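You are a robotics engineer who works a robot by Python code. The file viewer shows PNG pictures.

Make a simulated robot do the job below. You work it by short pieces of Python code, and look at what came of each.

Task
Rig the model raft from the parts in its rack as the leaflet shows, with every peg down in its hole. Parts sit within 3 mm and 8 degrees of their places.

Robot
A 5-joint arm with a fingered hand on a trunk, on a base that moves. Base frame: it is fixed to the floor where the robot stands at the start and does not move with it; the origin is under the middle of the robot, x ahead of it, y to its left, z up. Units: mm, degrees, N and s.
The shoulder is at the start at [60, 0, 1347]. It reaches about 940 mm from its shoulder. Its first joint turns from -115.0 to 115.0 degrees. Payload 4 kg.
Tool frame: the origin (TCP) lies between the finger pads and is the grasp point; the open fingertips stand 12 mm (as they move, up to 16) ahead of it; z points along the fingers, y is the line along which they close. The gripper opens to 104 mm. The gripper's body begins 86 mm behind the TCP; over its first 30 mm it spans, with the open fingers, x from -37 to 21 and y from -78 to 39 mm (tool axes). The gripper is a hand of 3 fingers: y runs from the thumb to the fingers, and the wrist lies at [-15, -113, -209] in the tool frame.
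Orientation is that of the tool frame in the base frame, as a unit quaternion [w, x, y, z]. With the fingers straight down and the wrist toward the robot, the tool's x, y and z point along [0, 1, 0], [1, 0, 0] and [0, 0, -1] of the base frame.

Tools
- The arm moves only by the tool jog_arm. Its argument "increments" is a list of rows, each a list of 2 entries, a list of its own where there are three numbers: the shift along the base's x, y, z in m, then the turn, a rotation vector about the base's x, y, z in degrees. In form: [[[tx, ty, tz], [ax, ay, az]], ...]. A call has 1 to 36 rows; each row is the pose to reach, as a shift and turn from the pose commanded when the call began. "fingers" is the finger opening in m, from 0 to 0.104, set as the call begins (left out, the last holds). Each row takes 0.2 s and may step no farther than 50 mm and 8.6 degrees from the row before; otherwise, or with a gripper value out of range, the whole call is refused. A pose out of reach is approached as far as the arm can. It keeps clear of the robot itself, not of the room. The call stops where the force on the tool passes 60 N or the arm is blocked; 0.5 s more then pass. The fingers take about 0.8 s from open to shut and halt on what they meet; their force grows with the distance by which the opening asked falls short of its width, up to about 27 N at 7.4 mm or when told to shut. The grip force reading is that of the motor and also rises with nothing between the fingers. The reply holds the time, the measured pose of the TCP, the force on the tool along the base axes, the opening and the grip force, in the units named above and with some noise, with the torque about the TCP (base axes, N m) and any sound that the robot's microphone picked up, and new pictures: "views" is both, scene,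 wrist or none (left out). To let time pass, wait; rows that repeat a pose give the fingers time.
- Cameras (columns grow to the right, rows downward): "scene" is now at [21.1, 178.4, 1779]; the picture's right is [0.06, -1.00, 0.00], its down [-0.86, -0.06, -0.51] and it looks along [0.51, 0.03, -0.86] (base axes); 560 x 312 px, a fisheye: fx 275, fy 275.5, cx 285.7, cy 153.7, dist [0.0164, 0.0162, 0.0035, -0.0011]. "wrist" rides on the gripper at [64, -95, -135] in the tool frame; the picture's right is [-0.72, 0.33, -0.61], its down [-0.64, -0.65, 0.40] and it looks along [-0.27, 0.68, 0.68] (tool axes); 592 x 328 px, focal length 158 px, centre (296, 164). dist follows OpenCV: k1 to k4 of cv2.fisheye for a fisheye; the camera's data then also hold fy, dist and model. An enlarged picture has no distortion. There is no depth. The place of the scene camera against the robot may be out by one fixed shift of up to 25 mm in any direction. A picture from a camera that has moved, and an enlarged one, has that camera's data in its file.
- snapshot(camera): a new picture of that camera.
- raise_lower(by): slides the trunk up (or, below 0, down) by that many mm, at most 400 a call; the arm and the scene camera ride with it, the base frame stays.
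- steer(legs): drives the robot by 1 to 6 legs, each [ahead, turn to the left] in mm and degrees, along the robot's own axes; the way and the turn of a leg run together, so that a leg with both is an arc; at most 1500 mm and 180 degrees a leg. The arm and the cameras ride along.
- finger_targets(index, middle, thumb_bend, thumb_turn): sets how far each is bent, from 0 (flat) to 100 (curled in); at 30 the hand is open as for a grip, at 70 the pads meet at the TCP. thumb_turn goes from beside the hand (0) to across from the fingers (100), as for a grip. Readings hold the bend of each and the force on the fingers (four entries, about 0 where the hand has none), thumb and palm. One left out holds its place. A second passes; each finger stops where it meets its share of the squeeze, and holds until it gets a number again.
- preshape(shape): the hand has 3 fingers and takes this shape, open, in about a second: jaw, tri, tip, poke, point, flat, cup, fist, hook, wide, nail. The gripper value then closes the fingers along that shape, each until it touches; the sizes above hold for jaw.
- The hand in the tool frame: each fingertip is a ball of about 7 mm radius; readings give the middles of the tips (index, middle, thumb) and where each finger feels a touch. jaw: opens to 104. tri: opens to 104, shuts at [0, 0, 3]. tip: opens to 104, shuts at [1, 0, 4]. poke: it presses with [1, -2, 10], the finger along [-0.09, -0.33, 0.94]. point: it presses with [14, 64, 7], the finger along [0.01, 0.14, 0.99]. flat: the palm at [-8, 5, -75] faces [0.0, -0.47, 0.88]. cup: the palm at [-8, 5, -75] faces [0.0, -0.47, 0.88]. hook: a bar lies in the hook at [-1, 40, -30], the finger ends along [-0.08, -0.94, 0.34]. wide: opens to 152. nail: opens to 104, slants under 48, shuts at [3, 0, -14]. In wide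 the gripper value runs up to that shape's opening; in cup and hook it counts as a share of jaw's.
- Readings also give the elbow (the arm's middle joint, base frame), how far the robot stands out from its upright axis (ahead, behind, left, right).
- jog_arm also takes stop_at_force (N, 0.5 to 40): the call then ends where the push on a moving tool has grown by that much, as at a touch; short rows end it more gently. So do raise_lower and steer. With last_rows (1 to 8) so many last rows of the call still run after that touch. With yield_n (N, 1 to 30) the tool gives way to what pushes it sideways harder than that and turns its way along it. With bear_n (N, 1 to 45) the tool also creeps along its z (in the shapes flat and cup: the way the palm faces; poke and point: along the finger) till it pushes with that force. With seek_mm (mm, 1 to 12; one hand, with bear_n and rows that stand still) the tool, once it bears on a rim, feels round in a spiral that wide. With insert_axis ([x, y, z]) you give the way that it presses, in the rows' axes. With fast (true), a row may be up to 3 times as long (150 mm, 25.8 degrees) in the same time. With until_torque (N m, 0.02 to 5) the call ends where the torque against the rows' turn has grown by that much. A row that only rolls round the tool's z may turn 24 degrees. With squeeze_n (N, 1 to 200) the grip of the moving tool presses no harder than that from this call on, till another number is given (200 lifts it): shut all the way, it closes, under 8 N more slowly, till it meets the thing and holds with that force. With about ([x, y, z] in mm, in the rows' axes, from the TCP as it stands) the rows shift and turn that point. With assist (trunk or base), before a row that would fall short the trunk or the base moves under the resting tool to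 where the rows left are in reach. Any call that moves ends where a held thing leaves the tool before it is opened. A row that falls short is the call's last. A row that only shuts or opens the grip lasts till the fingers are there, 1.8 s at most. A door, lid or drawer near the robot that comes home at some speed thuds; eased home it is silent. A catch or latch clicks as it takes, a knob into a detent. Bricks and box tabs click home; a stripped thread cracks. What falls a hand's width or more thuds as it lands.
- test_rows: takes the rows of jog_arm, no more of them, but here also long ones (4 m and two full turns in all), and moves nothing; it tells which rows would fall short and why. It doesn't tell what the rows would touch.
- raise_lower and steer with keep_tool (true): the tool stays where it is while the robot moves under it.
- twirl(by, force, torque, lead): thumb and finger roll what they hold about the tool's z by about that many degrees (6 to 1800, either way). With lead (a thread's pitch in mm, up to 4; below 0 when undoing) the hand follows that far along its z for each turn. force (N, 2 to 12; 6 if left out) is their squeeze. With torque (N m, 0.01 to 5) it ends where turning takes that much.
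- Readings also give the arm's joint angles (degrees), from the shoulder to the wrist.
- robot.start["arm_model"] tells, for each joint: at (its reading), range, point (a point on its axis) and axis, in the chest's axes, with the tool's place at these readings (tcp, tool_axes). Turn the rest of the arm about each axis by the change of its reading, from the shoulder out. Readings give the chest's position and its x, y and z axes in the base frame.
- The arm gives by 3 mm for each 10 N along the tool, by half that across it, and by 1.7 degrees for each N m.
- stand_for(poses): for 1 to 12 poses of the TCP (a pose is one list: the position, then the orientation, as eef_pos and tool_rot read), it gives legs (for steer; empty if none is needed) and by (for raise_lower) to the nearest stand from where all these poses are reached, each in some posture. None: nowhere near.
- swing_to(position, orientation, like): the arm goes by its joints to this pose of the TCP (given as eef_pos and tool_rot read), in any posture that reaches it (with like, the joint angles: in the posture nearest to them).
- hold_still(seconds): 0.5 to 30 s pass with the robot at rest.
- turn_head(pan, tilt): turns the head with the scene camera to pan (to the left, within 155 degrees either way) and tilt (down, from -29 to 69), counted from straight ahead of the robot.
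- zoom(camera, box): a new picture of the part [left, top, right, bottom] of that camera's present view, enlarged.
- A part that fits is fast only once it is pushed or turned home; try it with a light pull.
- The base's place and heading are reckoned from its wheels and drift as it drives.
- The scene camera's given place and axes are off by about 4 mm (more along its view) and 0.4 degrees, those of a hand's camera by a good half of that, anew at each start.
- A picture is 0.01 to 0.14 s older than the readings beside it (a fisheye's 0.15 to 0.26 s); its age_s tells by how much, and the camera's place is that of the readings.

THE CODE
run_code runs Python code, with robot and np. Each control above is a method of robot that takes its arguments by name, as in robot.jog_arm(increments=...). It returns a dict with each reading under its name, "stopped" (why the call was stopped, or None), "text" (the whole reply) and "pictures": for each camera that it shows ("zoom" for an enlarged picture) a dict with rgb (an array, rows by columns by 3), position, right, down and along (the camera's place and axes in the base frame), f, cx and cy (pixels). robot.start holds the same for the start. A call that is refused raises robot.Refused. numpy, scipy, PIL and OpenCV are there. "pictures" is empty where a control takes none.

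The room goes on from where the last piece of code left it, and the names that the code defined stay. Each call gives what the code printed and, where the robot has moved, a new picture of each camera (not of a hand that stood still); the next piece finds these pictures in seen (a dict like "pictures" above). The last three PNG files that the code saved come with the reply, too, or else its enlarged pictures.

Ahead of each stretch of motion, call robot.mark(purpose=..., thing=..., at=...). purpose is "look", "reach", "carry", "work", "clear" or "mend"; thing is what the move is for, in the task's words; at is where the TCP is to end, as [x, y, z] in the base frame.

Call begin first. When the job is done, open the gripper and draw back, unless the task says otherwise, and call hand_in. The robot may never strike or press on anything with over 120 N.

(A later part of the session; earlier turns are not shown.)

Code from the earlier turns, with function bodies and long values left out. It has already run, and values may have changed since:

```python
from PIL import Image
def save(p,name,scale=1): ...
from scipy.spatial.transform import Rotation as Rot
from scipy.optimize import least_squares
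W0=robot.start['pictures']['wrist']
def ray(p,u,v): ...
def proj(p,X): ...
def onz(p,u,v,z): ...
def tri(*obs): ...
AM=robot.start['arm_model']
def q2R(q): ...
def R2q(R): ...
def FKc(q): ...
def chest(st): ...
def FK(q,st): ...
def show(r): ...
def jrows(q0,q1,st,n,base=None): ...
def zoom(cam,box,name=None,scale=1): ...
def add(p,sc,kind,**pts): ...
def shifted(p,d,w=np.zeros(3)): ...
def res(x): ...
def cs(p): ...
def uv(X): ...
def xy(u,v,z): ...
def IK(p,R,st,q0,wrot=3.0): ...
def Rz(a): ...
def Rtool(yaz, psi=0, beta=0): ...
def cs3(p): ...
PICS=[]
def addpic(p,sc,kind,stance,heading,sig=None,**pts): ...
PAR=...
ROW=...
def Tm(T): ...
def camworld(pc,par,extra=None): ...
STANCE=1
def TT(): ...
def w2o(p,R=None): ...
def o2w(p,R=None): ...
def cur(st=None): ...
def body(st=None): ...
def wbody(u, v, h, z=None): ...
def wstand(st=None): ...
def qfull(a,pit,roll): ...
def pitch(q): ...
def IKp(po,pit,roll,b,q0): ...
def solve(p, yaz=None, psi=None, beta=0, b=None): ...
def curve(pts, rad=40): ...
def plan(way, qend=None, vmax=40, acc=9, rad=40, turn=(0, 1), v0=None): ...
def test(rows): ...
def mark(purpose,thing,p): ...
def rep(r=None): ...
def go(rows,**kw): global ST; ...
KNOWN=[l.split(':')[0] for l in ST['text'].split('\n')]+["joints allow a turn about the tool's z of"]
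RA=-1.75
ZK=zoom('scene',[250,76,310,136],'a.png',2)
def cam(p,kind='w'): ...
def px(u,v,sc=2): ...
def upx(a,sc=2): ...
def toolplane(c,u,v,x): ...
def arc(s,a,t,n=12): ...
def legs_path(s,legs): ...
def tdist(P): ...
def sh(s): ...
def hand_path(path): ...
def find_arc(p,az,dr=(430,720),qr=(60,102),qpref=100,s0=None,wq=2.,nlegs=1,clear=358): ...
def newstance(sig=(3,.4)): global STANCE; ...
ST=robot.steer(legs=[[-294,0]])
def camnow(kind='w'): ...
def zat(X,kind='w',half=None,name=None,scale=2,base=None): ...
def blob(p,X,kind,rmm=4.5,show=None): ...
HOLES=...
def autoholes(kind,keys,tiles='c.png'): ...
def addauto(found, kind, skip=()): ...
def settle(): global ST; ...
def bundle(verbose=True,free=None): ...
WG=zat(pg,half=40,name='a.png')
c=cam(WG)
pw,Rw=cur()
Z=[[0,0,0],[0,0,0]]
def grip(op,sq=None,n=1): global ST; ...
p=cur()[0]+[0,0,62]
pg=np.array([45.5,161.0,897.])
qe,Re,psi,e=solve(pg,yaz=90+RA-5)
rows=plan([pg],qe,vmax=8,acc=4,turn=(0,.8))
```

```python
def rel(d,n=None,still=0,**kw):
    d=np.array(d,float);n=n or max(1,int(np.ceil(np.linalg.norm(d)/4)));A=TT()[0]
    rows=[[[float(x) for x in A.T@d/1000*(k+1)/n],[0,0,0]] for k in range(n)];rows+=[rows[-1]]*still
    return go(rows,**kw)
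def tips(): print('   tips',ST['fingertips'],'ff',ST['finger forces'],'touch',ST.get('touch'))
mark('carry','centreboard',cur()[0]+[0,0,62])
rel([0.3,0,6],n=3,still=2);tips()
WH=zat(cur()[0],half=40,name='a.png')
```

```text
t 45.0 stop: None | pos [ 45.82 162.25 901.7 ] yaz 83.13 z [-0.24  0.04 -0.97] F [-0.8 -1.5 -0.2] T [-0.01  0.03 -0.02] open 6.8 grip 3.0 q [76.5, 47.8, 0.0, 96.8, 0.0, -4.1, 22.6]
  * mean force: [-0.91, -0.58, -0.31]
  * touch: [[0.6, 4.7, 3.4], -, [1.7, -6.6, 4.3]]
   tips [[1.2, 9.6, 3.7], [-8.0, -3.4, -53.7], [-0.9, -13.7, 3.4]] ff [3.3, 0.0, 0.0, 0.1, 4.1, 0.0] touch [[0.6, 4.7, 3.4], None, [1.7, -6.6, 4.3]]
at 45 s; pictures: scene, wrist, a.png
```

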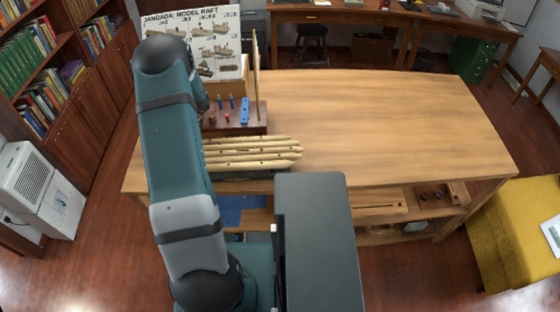

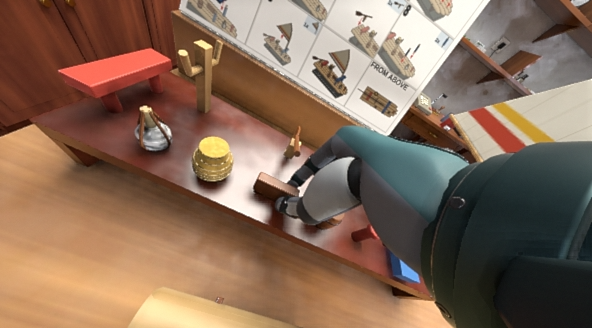

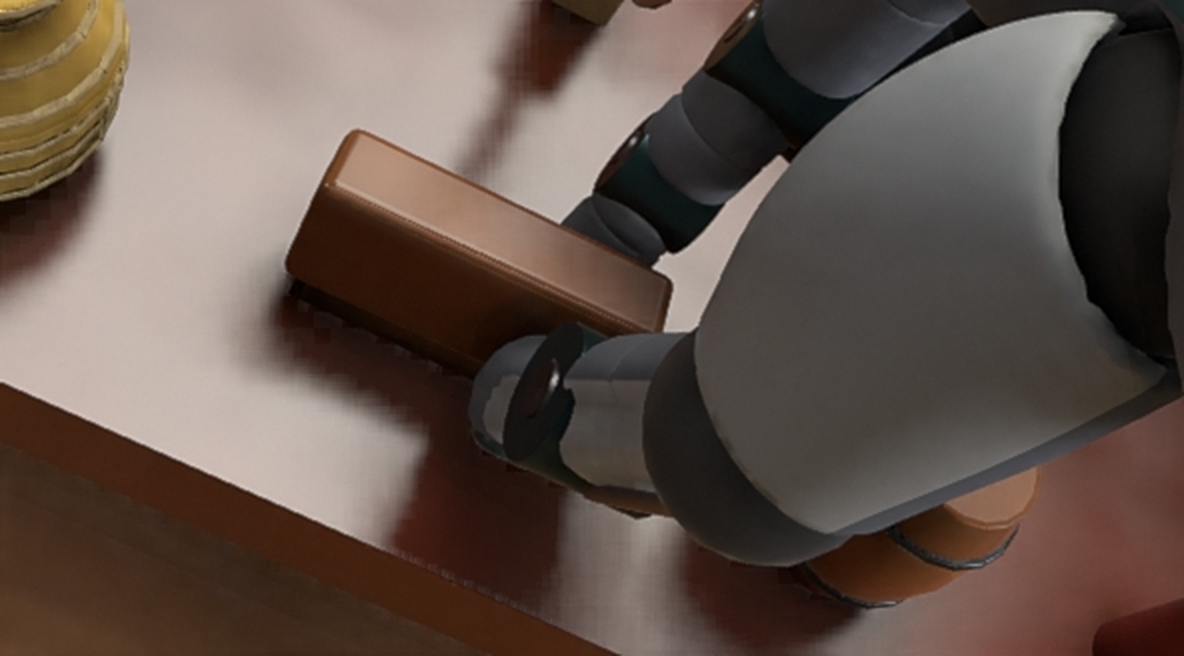

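```python
rel([0,-0.7,24],n=6,still=2,stop_at_force=5);tips()
if not ST['stopped'] and abs(ST['contact_force'][2])<2:
    rel([0,0,34],n=6,still=2,stop_at_force=5);tips()
WH=zat(cur()[0]+[-15,0,-20],half=45,name='a.png')
```

```text
t 47.0 stop: None | pos [ 45.2  160.66 925.3 ] yaz 83.13 z [-0.24  0.04 -0.97] F [ 0.26 -0.36  0.  ] T [-0.02  0.    0.03] open 6.7 grip 3.3 q [76.5, 44.7, 0.0, 97.8, 0.0, -2.0, 22.6]
  * mean force: [0.02, 0.01, -0.5]
  * touch: [[0.9, 5.1, 3.7], -, [1.2, -6.5, 3.2]]
   tips [[1.2, 9.6, 3.7], [-8.0, -3.4, -53.7], [-0.9, -13.7, 3.4]] ff [3.6, 0.0, 0.0, 0.0, 3.5, 0.0] touch [[0.9, 5.1, 3.7], None, [1.2, -6.5, 3.2]]
t 48.9 stop: None | pos [ 46.13 162.42 960.8 ] yaz 83.13 z [-0.24  0.04 -0.97] F [-0.23 -0.44 -0.3 ] T [-0.   -0.04 -0.05] open 6.2 grip 3.1 q [76.5, 40.7, 0.0, 98.1, 0.0, 1.6, 22.6]
  * mean force: [-0.08, -0.46, -0.26]
  * touch: [[1.6, 4.6, 4.1], -, [1.0, -7.3, 3.9]]
   tips [[1.2, 9.6, 3.7], [-8.0, -3.4, -53.7], [0.9, -12.6, 2.4]] ff [3.5, 0.0, 0.0, 0.0, 3.6, 0.0] touch [[1.6, 4.6, 4.1], None, [1.0, -7.3, 3.9]]
at 49 s; pictures: scene, wrist, a.png
```

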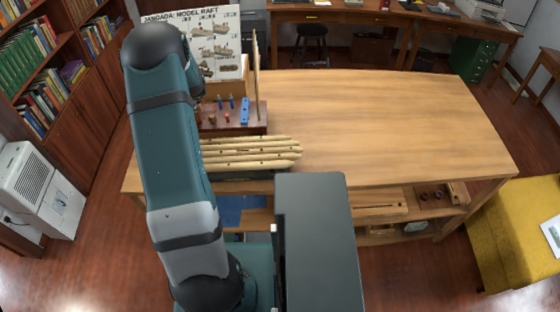

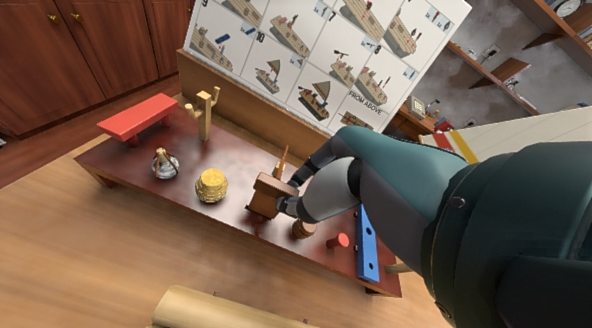

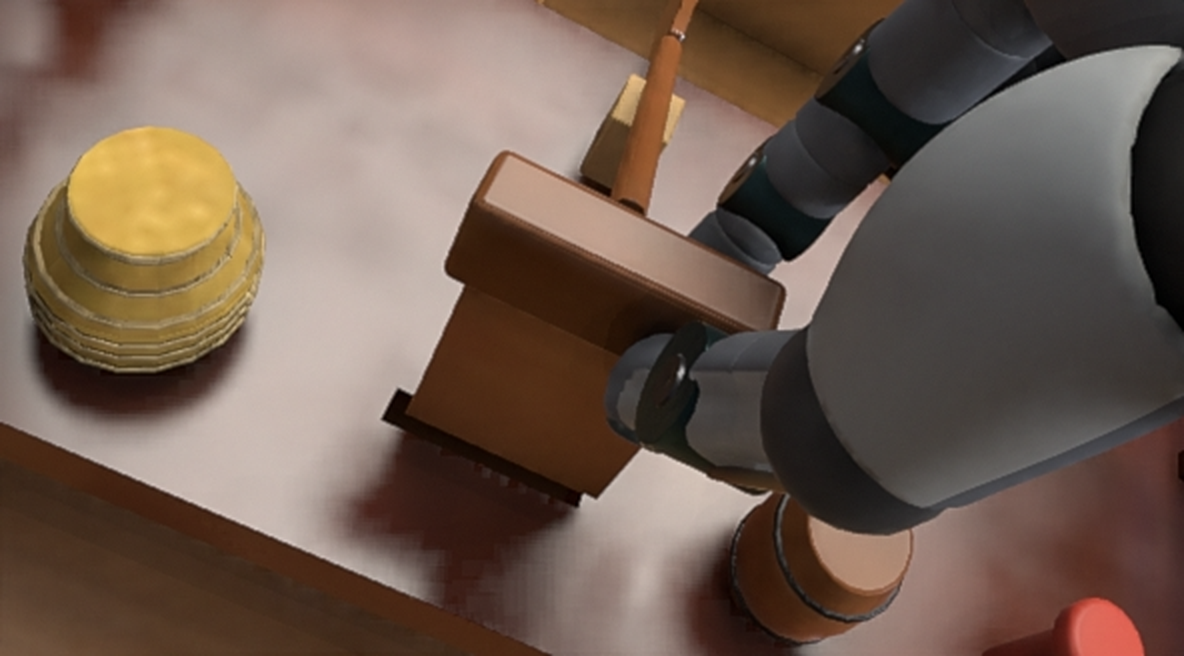

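```python
c=cam(WH)
print('rack slot',[onz(c,*px(u,v),PAR['zr'][0]) for u,v in [(382,418),(399,388),(579,506)]])
def fitpose(views,x0,extra=lambda x:[],model=None):
    # views: list of (camera, [(modelpoint or f(x), (u,v) at 2x)]); x: pos, rotvec(deg), shape...
    def f(x):
        R=Rot.from_rotvec(x[3:6],degrees=True).as_matrix();out=[]
        for c,pl in views:
            for m,uv_ in pl:
                m=m(x) if callable(m) else m
                out+=list(proj(c,x[:3]+R@np.array(m,float))[0]-px(*uv_))
        return np.r_[out,extra(x)]
    s=least_squares(f,x0);print('fit',s.x,'res',s.fun.round(1));return s.x
pw,Rw=cur();tc=pw+Rw@np.array([1.3,-1.3,4]);print('pinch centre',tc)
def ex(x):
    R=Rot.from_rotvec(x[3:6],degrees=True).as_matrix();return [(R.T@(tc-x[:3]))[1]/.3,(x[6]-47)/3,(x[7]-19.7)/.3]
pl=[((-22.8,-4.5,21.5),(486,198)),((-22.8,4.5,21.5),(508,154)),((22.8,4.5,21.5),(783,287)),(lambda x:(-x[7],-2.2,-x[6]),(406,413)),(lambda x:(x[7],-2.2,-x[6]),(597,498)),((-23.5,-5.5,0.5),(446,272))]
x=fitpose([(c,pl)],np.r_[30,161,948,0,0,0,47,19.7],ex)
```

```text
rack slot [array([  8.1 , 158.62, 883.75]), array([  8.5 , 165.32, 883.75]), array([ 50.06, 157.52, 883.75])]
pinch centre [ 43.76 161.42 957.23]
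fit [ 29.81 161.76 946.94  -3.63  -1.47  -2.5   51.85  19.58] res [-1.  -0.6  0.6 -0.9  1.7  1.   0.1 -0.6  0.2  0.4 -1.8  1.6 -1.2  1.6 -0.4]
at 49 s; pictures: none, as the robot has not moved
```

```python
def onv(c,u,v,vv,sc=2):
    o,d=ray(c,*px(u,v,sc));return o+d*(vv-o[1])/d[1]
def onu(c,u,v,uu,sc=2):
    o,d=ray(c,*px(u,v,sc));return o+d*(uu-o[0])/d[0]
def picam(i): return camworld(PICS[i],PAR,PAR['e%d'%i])
im=np.asarray(ZK['rgb']).astype(float);crop=np.clip(im[450:520,215:335]*4,0,255).astype(np.uint8);Image.fromarray(crop).resize((960,560),Image.BICUBIC).save('a.png')
print([onv(picam(12),u,v,159) for u,v in [(470,970),(635,966)]],[onv(picam(6),u,v,159) for u,v in [(888,920),(1040,916)]])
print('slot',[onz(picam(7),*px(u,v),908) for u,v in [(698,1094),(701,1111),(879,1084),(885,1101)]])
print('sq',[onz(picam(7),*px(u,v),908) for u,v in [(1037,1069),(1074,1067),(1081,1094),(1043,1096)]])
for k in ROW: print(k,PAR[k])
```

```text
[array([  9.11, 159.  , 829.27]), array([ 49.67, 159.  , 827.3 ])] [array([  9.72, 159.  , 827.89]), array([ 49.28, 159.  , 826.13])]
slot [array([189.88,   2.2 , 908.  ]), array([189.68,  -2.61, 908.  ]), array([230.32,   2.02, 908.  ]), array([230.64,  -2.85, 908.  ])]
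sq [array([266.17,   3.63, 908.  ]), array([274.5 ,   3.58, 908.  ]), array([274.21,  -4.13, 908.  ]), array([265.71,  -4.06, 908.  ])]
h_oar [  0.    -0.01 907.89]
h_esp [140.27   0.   907.89]
slotL [190.21  -0.01 907.91]
slotR [230.54  -0.02 907.88]
h_mast [270.21  -0.02 907.89]
h_boll [365.28   0.01 907.91]
h_benchF [ 50.3   25.92 907.88]
h_benchN [ 50.3  -25.91 907.91]
h_anch [325.21 -25.94 907.89]
h_basket [ 98.24  51.89 907.91]
h_postF [270.19  51.88 907.9 ]
h_postN [270.2  -51.86 907.91]
h_barrel [168.24 -51.86 907.9 ]
at 49 s; pictures: a.png
```

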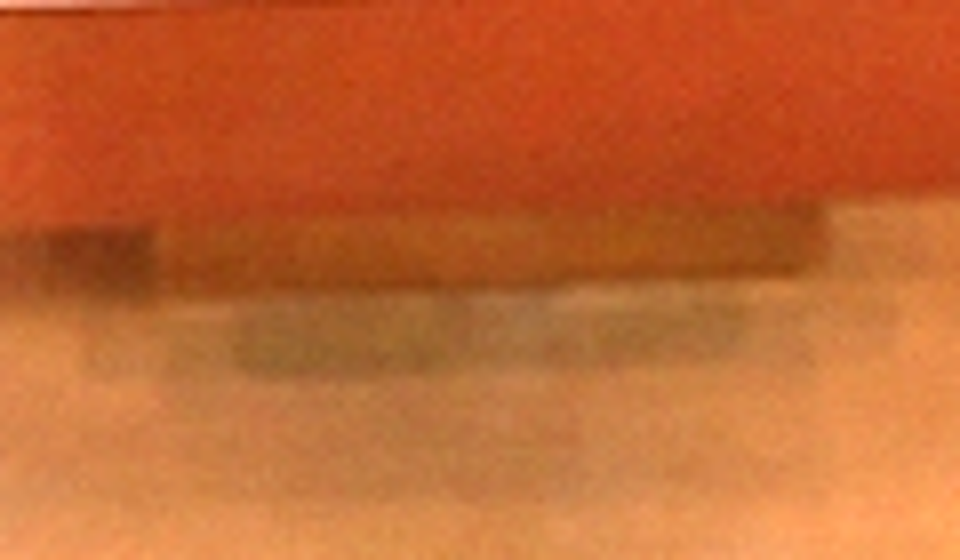

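```python
def ex(x):
    R=Rot.from_rotvec(x[3:6],degrees=True).as_matrix();return [(R.T@(tc-x[:3]))[1]/.3,(x[6]-55.5)/.5,(x[7]-19.9)/.2,(x[8]-22)/1.5,(x[9]-23)/.7,(x[10]-4.7)/.5]
pl=[(lambda x:(-x[9],-x[10],x[8]),(486,198)),(lambda x:(-x[9],x[10],x[8]),(508,154)),(lambda x:(x[9],x[10],x[8]),(783,287)),(lambda x:(-x[7],-2.,-x[6]),(406,413)),(lambda x:(x[7],-2.,-x[6]),(597,498)),(lambda x:(-x[9]-.6,-x[10]-.6,0.6),(446,272))]
x=fitpose([(c,pl)],np.r_[30,161,948,0,0,0,55,19.9,22,23,4.7],ex)
Rp=Rot.from_rotvec(x[3:6],degrees=True).as_matrix();pp=x[:3]
HOLD=(Rw.T@(pp+Rp@[0,0,-x[6]]-pw),Rw.T@Rp);print('blade foot',pp+Rp@[0,0,-x[6]],HOLD[0])
def place_pose(foot,Rpart=np.eye(3)):
    R=Rpart@HOLD[1].T;return np.array(foot,float)-R@HOLD[0],R
def need_az(p,R):
    a=R@np.array(AM['tool_axes'])@np.array(AM['axis'][6]);w=p+R@(np.array(AM['tool_axes'])@(np.array(AM['point'][5])-AM['tcp']))
    return np.degrees(np.arctan2(a[1],a[0])),w
p,R=place_pose([210.4,0,925]);az,w=need_az(p,R);print(p,az,w)
def straight_for(p,R):
    az,w=need_az(p,R);s=wstand();h=np.array([np.cos(np.radians(s[2])),np.sin(np.radians(s[2]))]);n=np.array([-np.sin(np.radians(az)),np.cos(np.radians(az))])
    return float((w[:2]-sh(s))@n/(h@n))
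a=straight_for(p,R);print(a,arc(wstand(),a,0)[-1],tdist(arc(wstand(),a,0)[-1]))
```

```text
fit [ 29.59 161.66 947.71  -2.3   -1.85  -2.21  55.51  19.85  21.59  22.35   4.28] res [-0.8 -0.1  0.3 -0.   0.3  0.1 -0.3 -0.2  0.1  0.2  0.3  0.3 -0.2  0.  -0.3 -0.3 -0.9 -0.8]
blade foot [ 31.34 159.39 892.27] [-2.85 -5.17 69.92]
[227.33   0.89 993.09] 104.69074526362685 [ 289.98 -126.45 1184.78]
-184.31062369460926 [ 440.23 -473.53  177.5 ] [365.39]
at 49 s; pictures: none, as the robot has not moved
```

```python
def qfor(p,R,b=None):
    b=b or body();c,C=chest(b);po,Ro=w2o(p,R);d=C.T@(po-c)-[60,0,0];q1=-np.degrees(np.arctan2(d[1],d[0]))
    q0=np.array(ST['joint angles'],float);q0[0]=q1
    q,e1,e2=IK(po,Ro,b,q0,wrot=1.0)
    q,e=IKp(po,pitch(q),q[6],b,q)
    er=Rot.from_matrix(o2w(*FK(q,b))[1]@R.T).as_rotvec(degrees=True)
    return q,er
def drive(legs,sig=(3,.4)):
    global ST
    ST=robot.steer(legs=legs)
    for l in ST['text'].split('\n'):
        if l.split(':')[0] not in KNOWN+['touch']: print('  *',l)
    if ST['stopped']: print(ST['stopped'])
    newstance(sig);settle();print('stand',wstand(),'clear',tdist(wstand()))
s1=arc(wstand(),a,0)[-1];qe,er=qfor(p,R,wbody(*s1));print(qe,er)
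pe=o2w(FK(qe,body())[0]);print(pe)
rows=plan([cur()[0]+[0,-8,42],pe+[0,30,8],pe],qe,rad=30,vmax=25,acc=6)
mark('carry','centreboard',p);go(rows);tips()
assert not ST['stopped']
drive([[round(a,1),0]]);tips()
WI=zat([210,0,925],half=48,name='a.png')
fs=autoholes('s',HOLES,'b.png');fw=autoholes('w',HOLES,'c.png')
```

```text
[ 72.81  19.58   0.   130.97   0.   -12.77  24.55] [ 0. -0. -0.]
[ 43.72   9.16 993.  ]
rows 11 ikerr 0.0 qmin [ 73.  20.  98. -13.  23.] qmax [ 76.  40. 131.   4.  25.]
t 51.4 stop: None | pos [ 43.12   5.12 992.6 ] yaz 85.26 z [-0.28  0.06 -0.96] F [-0.09 -0.18 -0.5 ] T [-0.02 -0.02 -0.01] open 6.2 grip 2.9 q [72.9, 19.4, 0.0, 131.3, 0.0, -12.8, 24.5]
  * touch: [[0.6, 5.7, 3.7], -, [0.5, -6.4, 4.0]]
   tips [[1.2, 9.6, 3.7], [-8.0, -3.4, -53.7], [0.9, -12.6, 2.4]] ff [3.5, 0.0, 0.1, 0.0, 3.4, 0.1] touch [[0.6, 5.7, 3.7], None, [0.5, -6.4, 4.0]]
t 53.5 stop: None | pos [219.52  -3.52 992.2 ] yaz 85.27 z [-0.27  0.06 -0.96] F [-0.38 -0.71  0.  ] T [0.05 0.01 0.01] open 6.2 grip 3.2 q [72.9, 19.5, 0.0, 131.2, 0.0, -12.7, 24.5]
stand [ 432.91 -473.54  177.6 ] clear [365.7]
   tips [[1.2, 9.6, 3.7], [-8.0, -3.4, -53.7], [0.9, -12.6, 2.4]] ff [3.5, 0.0, 0.0, 0.0, 3.5, 0.0] touch [[1.1, 5.3, 3.9], None, [1.5, -6.8, 3.6]]
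h_postN off mm [-2.57  1.54] fill 0.70
h_mast off mm [-2.68  1.52] fill 0.84
h_anch off mm [-2.61  1.37] fill 0.65
h_boll off mm [-2.69  1.29] fill 0.65
bbF off mm [-3.6   1.39] fill 0.66
h_benchF off mm [-6.24 -0.68] fill 0.90
h_benchN off mm [-6.51 -0.21] fill 1.07
h_basket off mm [-5.79 -0.79] fill 0.77
h_esp off mm [-5.69 -0.34] fill 1.15
h_barrel off mm [-5.6   0.17] fill 1.07
h_postN off mm [-4.8   0.16] fill 1.00
h_mast off mm [-4.8  -0.25] fill 1.10
h_anch off mm [-4.45 -0.07] fill 0.88
h_boll off mm [-4.35 -0.34] fill 0.80
bbF off mm [-5.14 -1.71] fill 0.56
bbM off mm [-5.13 -1.37] fill 0.63
bbN off mm [-5.11 -1.21] fill 0.67
at 53 s; pictures: scene, wrist, a.png, b.png, c.png
```

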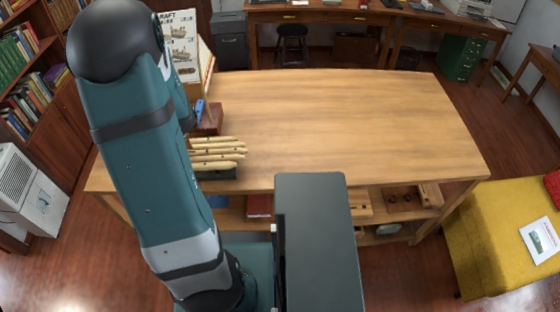

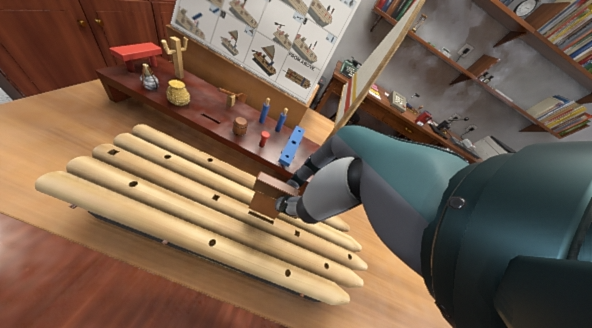

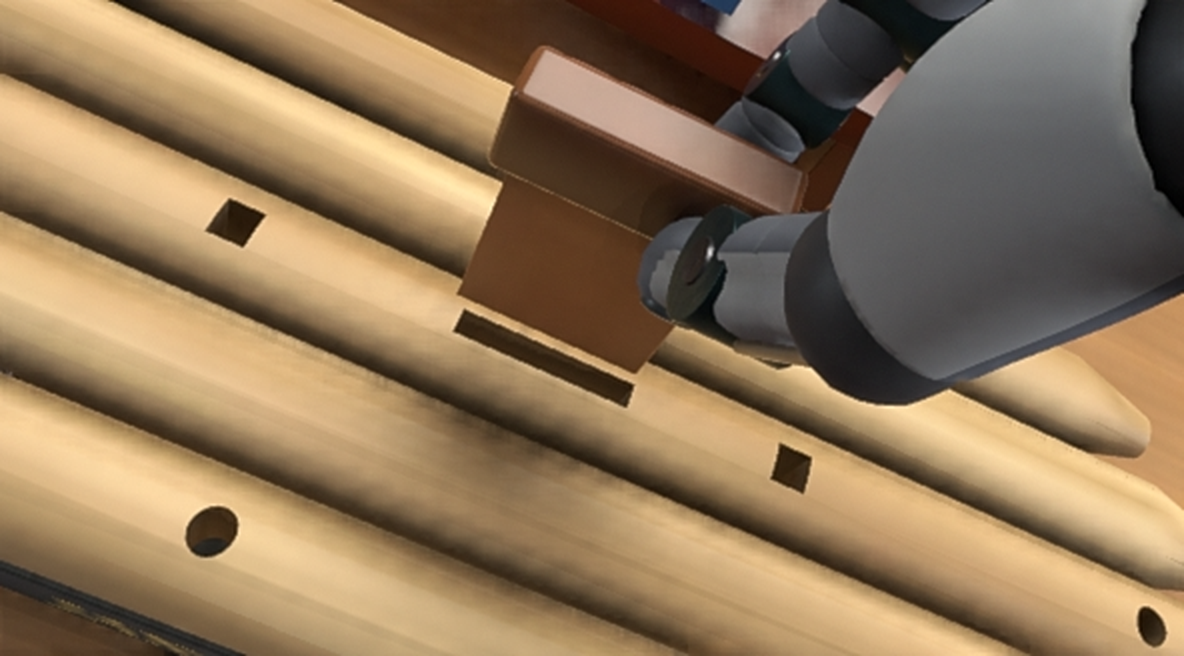

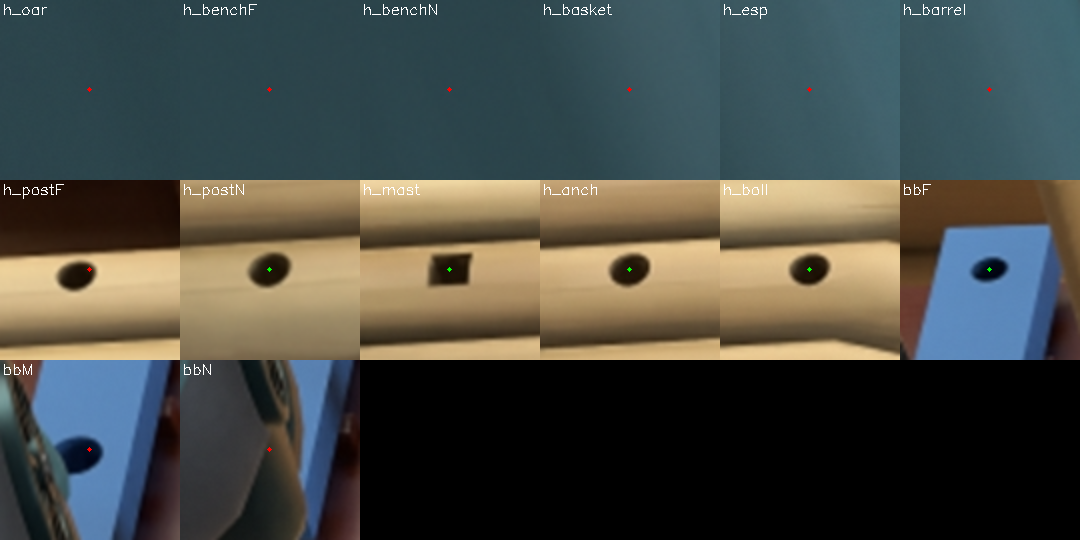

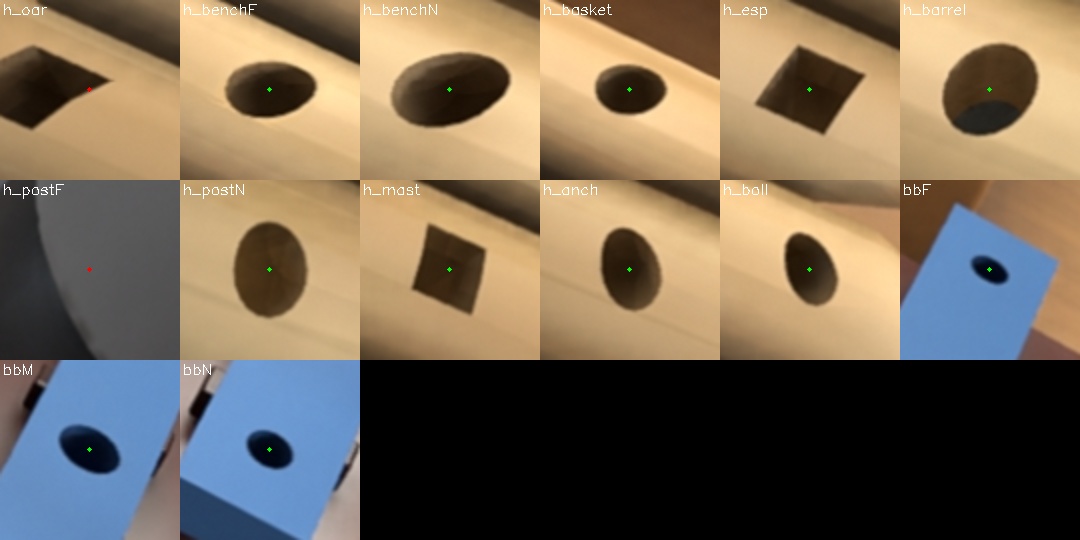

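```python
addauto(fs,'s');addauto(fw,'w');bundle()
def camfit(p):
    # the wrist camera with the correction of the last fitted wrist picture
    return camworld(dict(p=p,kind='w',stance=STANCE,head=0),PAR,PAR['e%d'%(len(PICS)-1)])
c=camfit(WI)
Q=np.array([onz(c,*px(u,v),PAR['zd'][0]+.1) for u,v in [(453,330),(464,309),(636,386),(626,407)]]);print(Q,Q.mean(0))
print('esp',np.array([onz(c,*px(u,v),PAR['zd'][0]-.3) for u,v in [(205,231),(230,198),(267,213),(243,247)]])[:,:2].ravel())
pw,Rw=cur();tc=pw+Rw@np.array([1.3,-1.1,4]);print(pw,'pinch',tc,'pred foot',pw+Rw@HOLD[0],Rot.from_matrix(Rw@HOLD[1]).as_rotvec(degrees=True))
pl=[(lambda x:(-x[9],-x[10],x[8]),(522,88)),(lambda x:(-x[9],x[10],x[8]),(544,48)),(lambda x:(x[9],x[10],x[8]),(801,175)),(lambda x:(-x[7],-2.,-x[6]),(457,293)),(lambda x:(x[7],-2.,-x[6]),(636,374)),(lambda x:(-x[9]-.6,-x[10]-.6,0.6),(489,160))]
x=fitpose([(c,pl)],np.r_[pw+[-15,0,-12],0,0,0,55,19.9,22,23,4.7],ex)
Rp=Rot.from_rotvec(x[3:6],degrees=True).as_matrix();print('foot',x[:3]+Rp@[0,0,-x[6]])
```

```text
rms [0.43, 0.15, 0.21, 1.47, 0.16, 0.14] last e [ 0.32 -0.01 -0.13 -0.    0.01 -0.02] [-0.21 -0.03 -0.03 -0.   -0.05  0.  ]
sshift [  0.46  -0.29 -21.97]; scam [-4.24  0.65 -0.27 -0.07 -0.23 -0.23]; wcam [ 1.59 -1.21 -0.69 -0.3  -0.1  -0.05]; zd [908.1]; zr [884.06]; dv [25.97]; T4 [-136.62 -617.12   61.86]; 
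[[189.93  -2.24 908.2 ]
 [189.99   2.84 908.2 ]
 [230.92   2.71 908.2 ]
 [230.42  -2.38 908.2 ]] [210.31   0.23 908.2 ]
esp [136.22  -3.99 136.31   4.38 144.3    4.67 144.29  -3.86]
[224.02  -2.46 992.2 ] pinch [221.59  -3.22 988.68] pred foot [207.14  -3.61 924.1 ] [-0.26 -0.04 -0.17]
fit [205.38  -2.57 984.29   0.83  -1.56  -1.63  55.55  19.76  21.88  21.69   4.08] res [-0.7  0.1  0.3  0.1  0.5 -0.  -0.4 -0.8  0.4  0.8 -0.1  0.1 -0.4  0.1 -0.7 -0.1 -1.9 -1.2]
foot [206.9   -1.79 928.77]
at 53 s; pictures: none, as the robot has not moved
```

```python
def camray(p,u,v):
    a=px(u,v);return np.array([(a[0]-p['cx'])/p['f'],(a[1]-p['cy'])/p['f']])*177
for a,b in zip([(486,198),(508,154),(783,287),(406,413),(597,498),(446,272)],[(522,88),(544,48),(801,175),(457,293),(636,374),(489,160)]): print(camray(WH,*a),camray(WI,*b)-camray(WH,*a))
for z in (922,924,926):
    Q=np.array([onz(c,*px(u,v),z) for u,v in [(457,293),(636,374)]]);print(z,Q[:,:2].ravel(),np.linalg.norm(Q[1]-Q[0]))
    Q=np.array([onz(c,*px(u,v),z+77) for u,v in [(522,88),(544,48),(801,175)]]);print('   top',Q[:,:2].ravel(),np.linalg.norm(Q[2]-Q[1]))
WJ=zat([208,0,945],half=27,name='a.png')
```

```text
[-42.23  15.82] [-0.81 -0.33]
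[-38.84   9.04] [-0.58 -0.12]
[ 3.53 29.54] [-0.72  0.26]
[-54.56  48.95] [0.83 0.24]
[-25.13  62.05] [0.82 0.46]
[-48.39  27.22] [-0.07  0.11]
922 [187.29  -0.7  227.61  -0.94] 40.31972060885485
   top [182.81  -1.79 182.78   6.71 228.58   6.22] 45.7946860428556
924 [187.32  -1.59 227.26  -1.82] 39.946147623856014
   top [182.92  -3.16 182.89   5.22 228.02   4.74] 45.135105074492834
926 [187.34  -2.48 226.92  -2.71] 39.57257463885712
   top [183.02  -4.52 183.     3.74 227.47   3.26] 44.475524106130074
at 53 s; pictures: a.png
```

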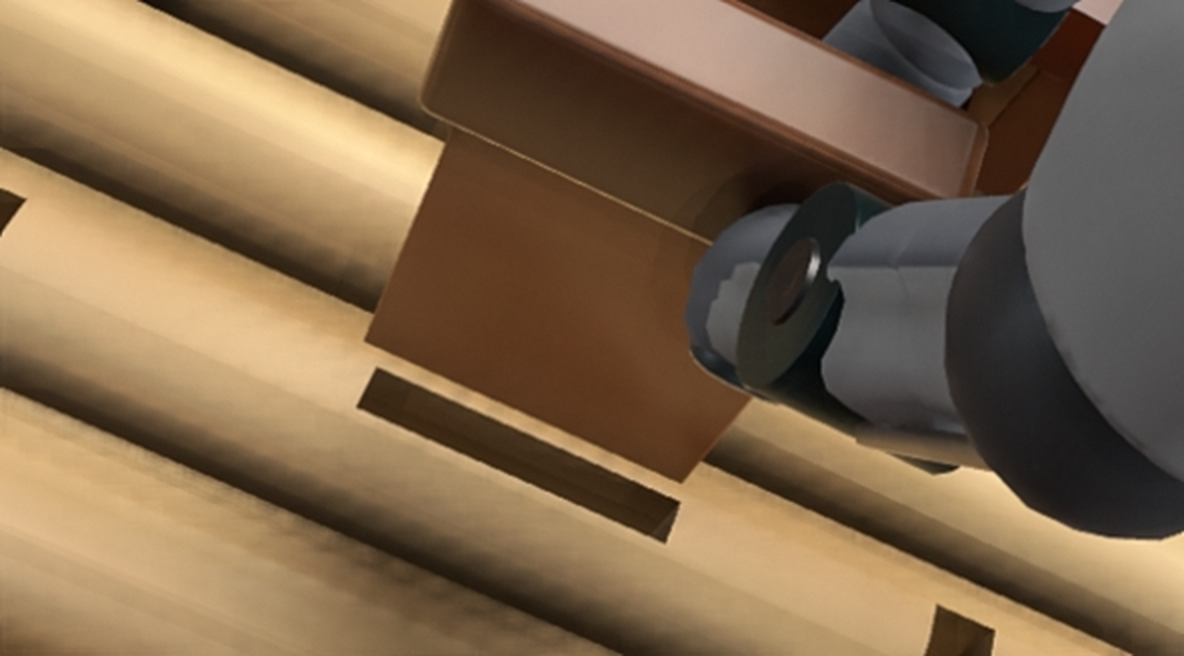

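```python
def camtool(p,st):
    R=q2R(st['tool_rot']);C=np.c_[p['right'],p['down'],p['along']]
    return R.T@(np.array(p['position'])-st['eef_pos']),R.T@C
for p_ in (WI,WJ): print(camtool(p_,ST)[0],camtool(p_,ST)[1].ravel())
print(camtool(W0,robot.start)[0],camtool(W0,robot.start)[1].ravel())
print(ST['eef_pos'],FK(ST['joint angles'],ST)[0],FK(ST['joint angles'],body())[0])
print(c['position'],pw+Rw@[64,-95,-135],PAR['e%d'%(len(PICS)-1)])
```

```text
[  66.66  -91.82 -133.94] [-0.72 -0.64 -0.27  0.33 -0.65  0.68 -0.61  0.4   0.68]
[  66.66  -91.82 -133.94] [-0.72 -0.64 -0.27  0.33 -0.65  0.68 -0.61  0.4   0.68]
[  64.36  -93.81 -134.88] [-0.72 -0.64 -0.27  0.32 -0.65  0.69 -0.61  0.41  0.68]
[712.1, -28.1, 992.2] [712.07 -26.28 992.98] [715.07 -28.18 992.98]
[ 190.15  -96.49 1137.86] [ 191.68 -100.61 1135.96] [ 0.32 -0.01 -0.13 -0.    0.01 -0.02]
at 53 s; pictures: none, as the robot has not moved
```

```python
for i in range(6):
    r=robot.hold_still(seconds=0.5);b=camnow('w');s=camnow('s')
    print(r['eef_pos'],r['tool_rot'],r['robot x, y, heading'],r['chest position'],'cam',b['position'],s['position'],camtool(b,r)[0],r['joint angles'])
ST=r
```

```text
[712.0, -28.1, 992.2] [-0.107, 0.542, 0.828, 0.093] [397.3, -437.2, 115.6] [394.3, -435.2, 1168.8] cam [ 612.   -41.9 1135.8] [ 348.4 -527.3 1610.6] [  66.75  -91.78 -133.91] [72.9, 19.5, 0.0, 131.2, 0.0, -12.7, 24.5]
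[712.0, -28.0, 992.2] [-0.107, 0.542, 0.828, 0.093] [397.3, -437.2, 115.6] [394.2, -435.1, 1168.8] cam [ 612.   -41.9 1135.7] [ 348.4 -527.2 1610.6] [  66.63  -91.83 -133.84] [72.9, 19.5, 0.0, 131.2, 0.0, -12.7, 24.5]
[712.0, -28.0, 992.2] [-0.107, 0.542, 0.828, 0.093] [397.3, -437.2, 115.6] [394.3, -435.2, 1168.8] cam [ 612.   -41.9 1135.7] [ 348.4 -527.3 1610.6] [  66.63  -91.83 -133.84] [72.9, 19.5, 0.0, 131.2, 0.0, -12.7, 24.5]
[712.0, -28.1, 992.2] [-0.107, 0.542, 0.828, 0.093] [397.3, -437.2, 115.6] [394.3, -435.2, 1168.8] cam [ 612.   -41.9 1135.7] [ 348.4 -527.3 1610.6] [  66.72  -91.79 -133.81] [72.9, 19.5, 0.0, 131.2, 0.0, -12.7, 24.5]
[712.0, -28.0, 992.2] [-0.107, 0.542, 0.828, 0.093] [397.3, -437.2, 115.6] [394.3, -435.2, 1168.8] cam [ 612.   -41.9 1135.7] [ 348.4 -527.3 1610.6] [  66.63  -91.83 -133.84] [72.9, 19.5, 0.0, 131.2, 0.0, -12.7, 24.5]
[712.0, -28.0, 992.2] [-0.107, 0.542, 0.828, 0.093] [397.3, -437.2, 115.6] [394.3, -435.2, 1168.8] cam [ 612.   -41.9 1135.8] [ 348.4 -527.3 1610.6] [  66.66  -91.82 -133.94] [72.9, 19.5, 0.0, 131.2, 0.0, -12.7, 24.5]
at 57 s; pictures: scene, wrist
```

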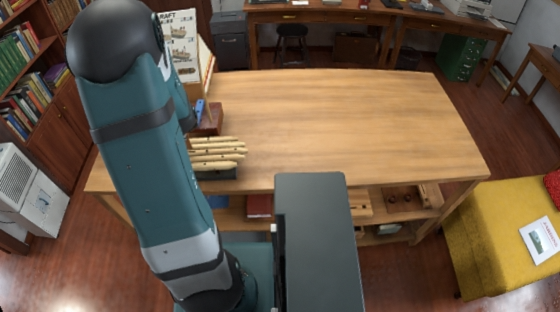

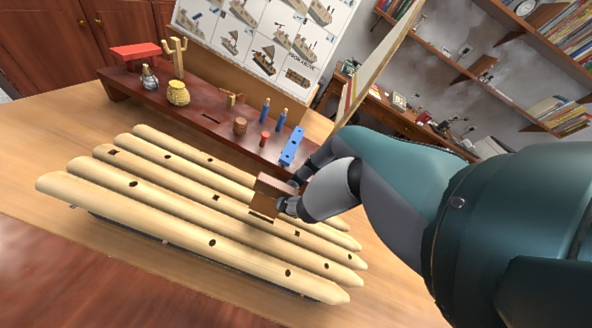

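```python
for k,u in dict(h_oar=0,h_benchF=50,h_benchN=50,h_basket=98,h_esp=140,h_barrel=168,h_postF=270,h_postN=270,h_mast=270,h_anch=325,h_boll=365).items():
    PAR[k]=np.array([u,26.*ROW[k],908.])
def pnp(found,kind='w',skip=(),extra=(),verbose=True):
    # true camera pose from landmarks; returns a function that puts any picture of this moment into the world
    found=[f for f in found if f[0] not in skip]+list(extra)
    def mk(p,e): return camworld(dict(p=p,kind=kind,stance=STANCE,head=ST['robot x, y, heading'][2]),PAR,e)
    def f(e): return np.r_[np.concatenate([(proj(mk(z,e),PAR[k] if isinstance(k,str) else k)[0]-a)/z['f']*950/0.8 for k,z,a in found]),e/[2.5,2.5,2.5,.15,.15,.15]]
    s=least_squares(f,np.zeros(6),loss='soft_l1',f_scale=2)
    if verbose: print('pnp e',s.x,'res',s.fun[:-6].round(1))
    return lambda p: mk(p,s.x)
CT=np.array([64.,-95,-135])
def shift(d,dR=None,n=None,still=1,step=4,pre=None,**kw):
    # small move of the TCP by d (world), turning by the rotation vector dR (degrees) as far as five joints allow
    b=body();q0=np.array(ST['joint angles'],float);p0,R0=o2w(*FK(q0,b));A=TT()[0]
    way=[np.zeros(3)]+([np.array(x,float) for x in pre] if pre else [])+[np.array(d,float)]
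    pts,s=curve(way,6);n=n or max(1,int(np.ceil(s[-1]/step)));rows=[]
    dR=np.zeros(3) if dR is None else np.array(dR,float)
    for k in range(1,n+1):
        dd=np.array([np.interp(s[-1]*k/n,s,pts[:,j]) for j in range(3)]);t=min(1,k/n*2)
        q,er=qfor(p0+dd,Rot.from_rotvec(dR*t,degrees=True).as_matrix()@R0,b)
        rows.append([[float(x) for x in A.T@dd/1000],[float(x) for x in Rot.from_matrix(FK(q,b)[1]@FK(q0,b)[1].T).as_rotvec(degrees=True)]])
    if np.abs(er).max()>.3: print('turn left over',er)
    return go(rows+[rows[-1]]*still,**kw)
mark('carry','centreboard',cur()[0]+[4,0,-72])
shift([2.6,-0.1,-12.5],dR=[0,0,0.3],pre=[[2.4,0,-4]],stop_at_force=2.5)
fw=autoholes('w',['h_benchF','h_benchN','h_basket','h_esp','h_barrel','h_postN','h_mast','h_anch','h_boll'],None);CF=pnp(fw)
WJ=zat([208,0,935],half=27,name='a.png')
```

```text
t 58.0 stop: None | pos [224.79  -2.07 980.4 ] yaz 85.04 z [-0.27  0.06 -0.96] F [ 0.72  0.07 -0.1 ] T [ 0.04 -0.01  0.  ] open 6.2 grip 4.0 q [73.1, 21.4, 0.0, 131.4, 0.0, -14.7, 24.4]
  * touch: [[0.7, 4.7, 3.0], -, [0.8, -7.0, 4.5]]
h_benchF off mm [-0.31 -0.42] fill 0.87
h_benchN off mm [-0.45 -0.29] fill 1.05
h_basket off mm [-0.1  -0.44] fill 0.75
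h_esp off mm [-0.12 -0.14] fill 1.13
h_barrel off mm [-0.16  0.08] fill 1.06
h_postN off mm [0.33 0.29] fill 0.99
h_mast off mm [0.35 0.22] fill 1.08
h_anch off mm [0.6  0.38] fill 0.87
h_boll off mm [0.81 0.36] fill 0.77
pnp e [-0.19  0.38  0.96  0.02 -0.05 -0.01] res [ 0.2  0.  -0.3 -0.   0.2  0.3  0.2 -0.2  0.   0.1 -0.2  0.4  0.2 -0.5 -0.1 -0.1 -0.2 -0.1]
at 58 s; pictures: scene, wrist, a.png
```

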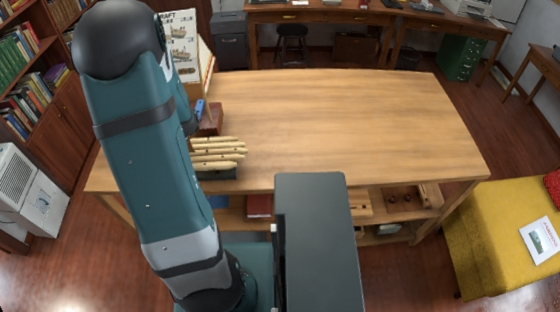

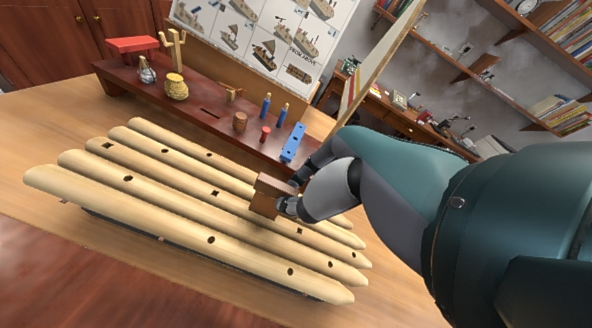

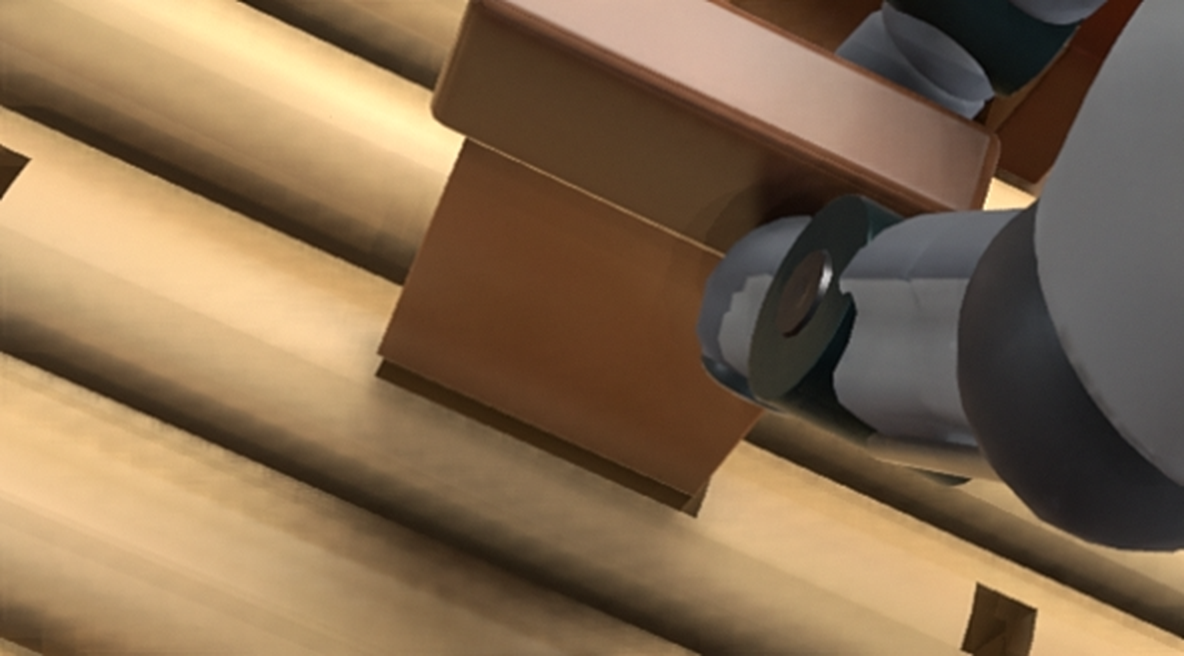

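```python
c1=c;c=CF(WJ);print('cam moved',c['position']-c1['position'])
zf=924+(c['position']-c1['position'])[2]
print(zf,[onz(c,*px(u,v),zf) for u,v in [(378,353),(694,496)]],[onz(c,*px(u,v),908.1) for u,v in [(374,375),(696,518)]])
```

```text
cam moved [  1.11  -0.06 -12.4 ]
911.5991632455734 [array([188.96,  -1.64, 911.6 ]), array([228.63,  -1.9 , 911.6 ])] [array([189.66,  -2.62, 908.1 ]), array([230.36,  -2.65, 908.1 ])]
at 58 s; pictures: none, as the robot has not moved
```

```python
shift([1.3,-0.1,-9],pre=[[1.3,-0.1,-1.5]],step=2,still=2,stop_at_force=2);tips()
WJ=zat([208,0,930],half=27,name='a.png')
```

```text
t 59.5 stop: None | pos [225.45  -1.06 970.9 ] yaz 85.04 z [-0.27  0.06 -0.96] F [ 0.56 -0.64  0.3 ] T [ 0.01 -0.04 -0.04] open 6.2 grip 3.1 q [73.2, 22.7, 0.0, 131.4, 0.0, -16.1, 24.3]
  * mean force: [0.09, -0.4, 0.11]
  * touch: [[0.6, 6.3, 4.7], -, [0.7, -7.7, 3.5]]
   tips [[1.2, 9.6, 3.7], [-8.0, -3.4, -53.7], [0.9, -12.6, 2.4]] ff [3.5, 0.0, 0.0, 0.0, 3.5, 0.0] touch [[0.6, 6.3, 4.7], None, [0.7, -7.7, 3.5]]
at 60 s; pictures: scene, wrist, a.png
```

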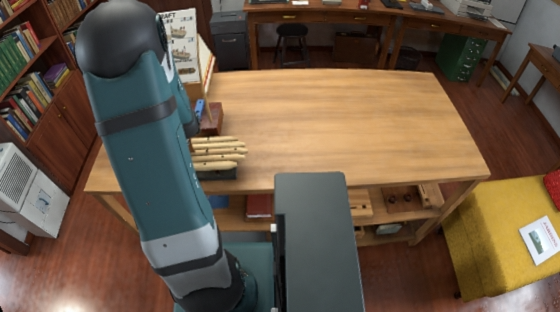

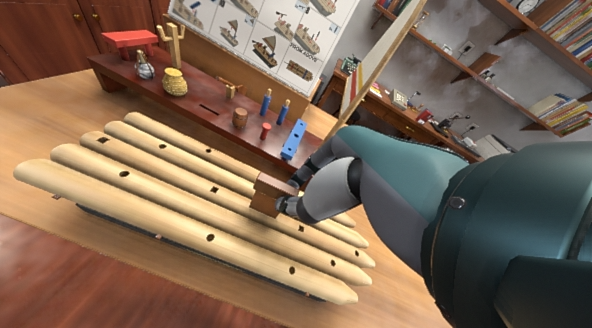

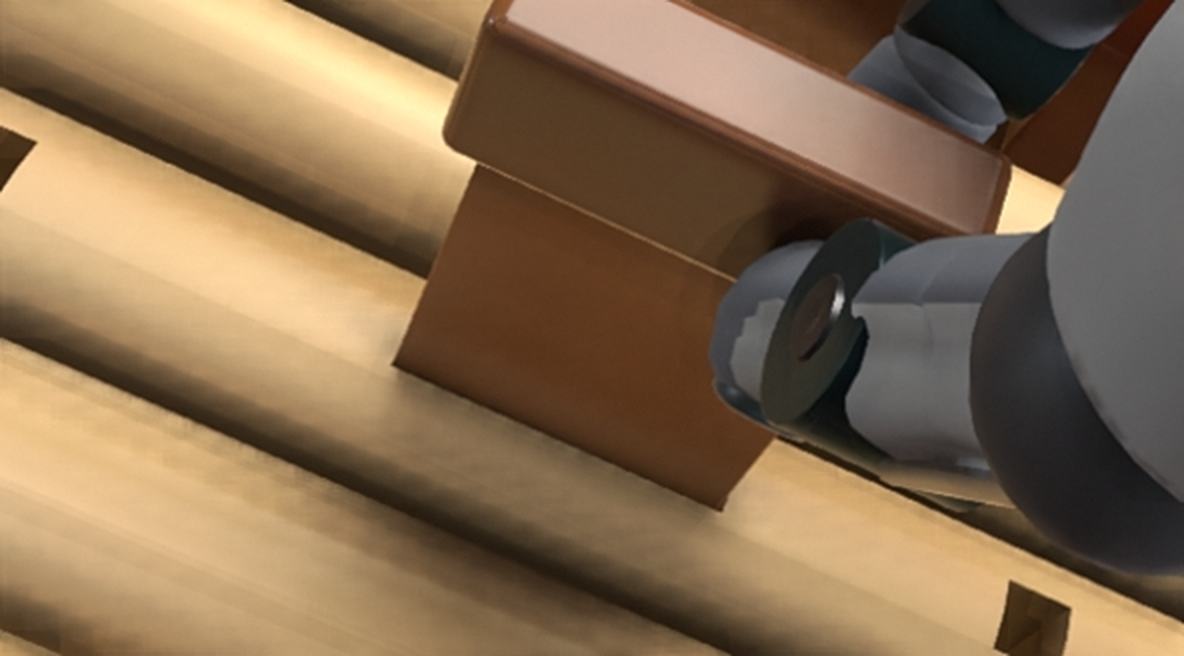

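```python
shift([0.9,0,-52],step=4,still=2,stop_at_force=2.5);tips()
WJ=zat([208,0,915],half=30,name='a.png')
```

```text
t 63.1 stop: stopped in row 15: the force on the tool changed by as much as was asked; the commanded pose now lies on the row's line, as far along as the tool got | pos [226.92  -1.28 921.1 ] yaz 85.02 z [-0.27  0.06 -0.96] F [-0.3  0.5 -0.7] T [ 0.02  0.02 -0.01] open 7.6 grip 3.8 q [73.3, 31.2, 0.0, 130.7, 0.0, -23.9, 24.2]
  * touch: [[0.1, 4.6, 4.3], -, [0.2, -8.2, 4.2]]
  * stopped in row 15: the force on the tool changed by as much as was asked; the commanded pose now lies on the row's line, as far along as the tool got
   tips [[1.2, 9.6, 3.7], [-8.0, -3.4, -53.7], [0.9, -12.6, 2.4]] ff [4.3, 0.0, 0.1, 0.1, 4.6, 0.0] touch [[0.1, 4.6, 4.3], None, [0.2, -8.2, 4.2]]
at 63 s; pictures: scene, wrist, a.png
```

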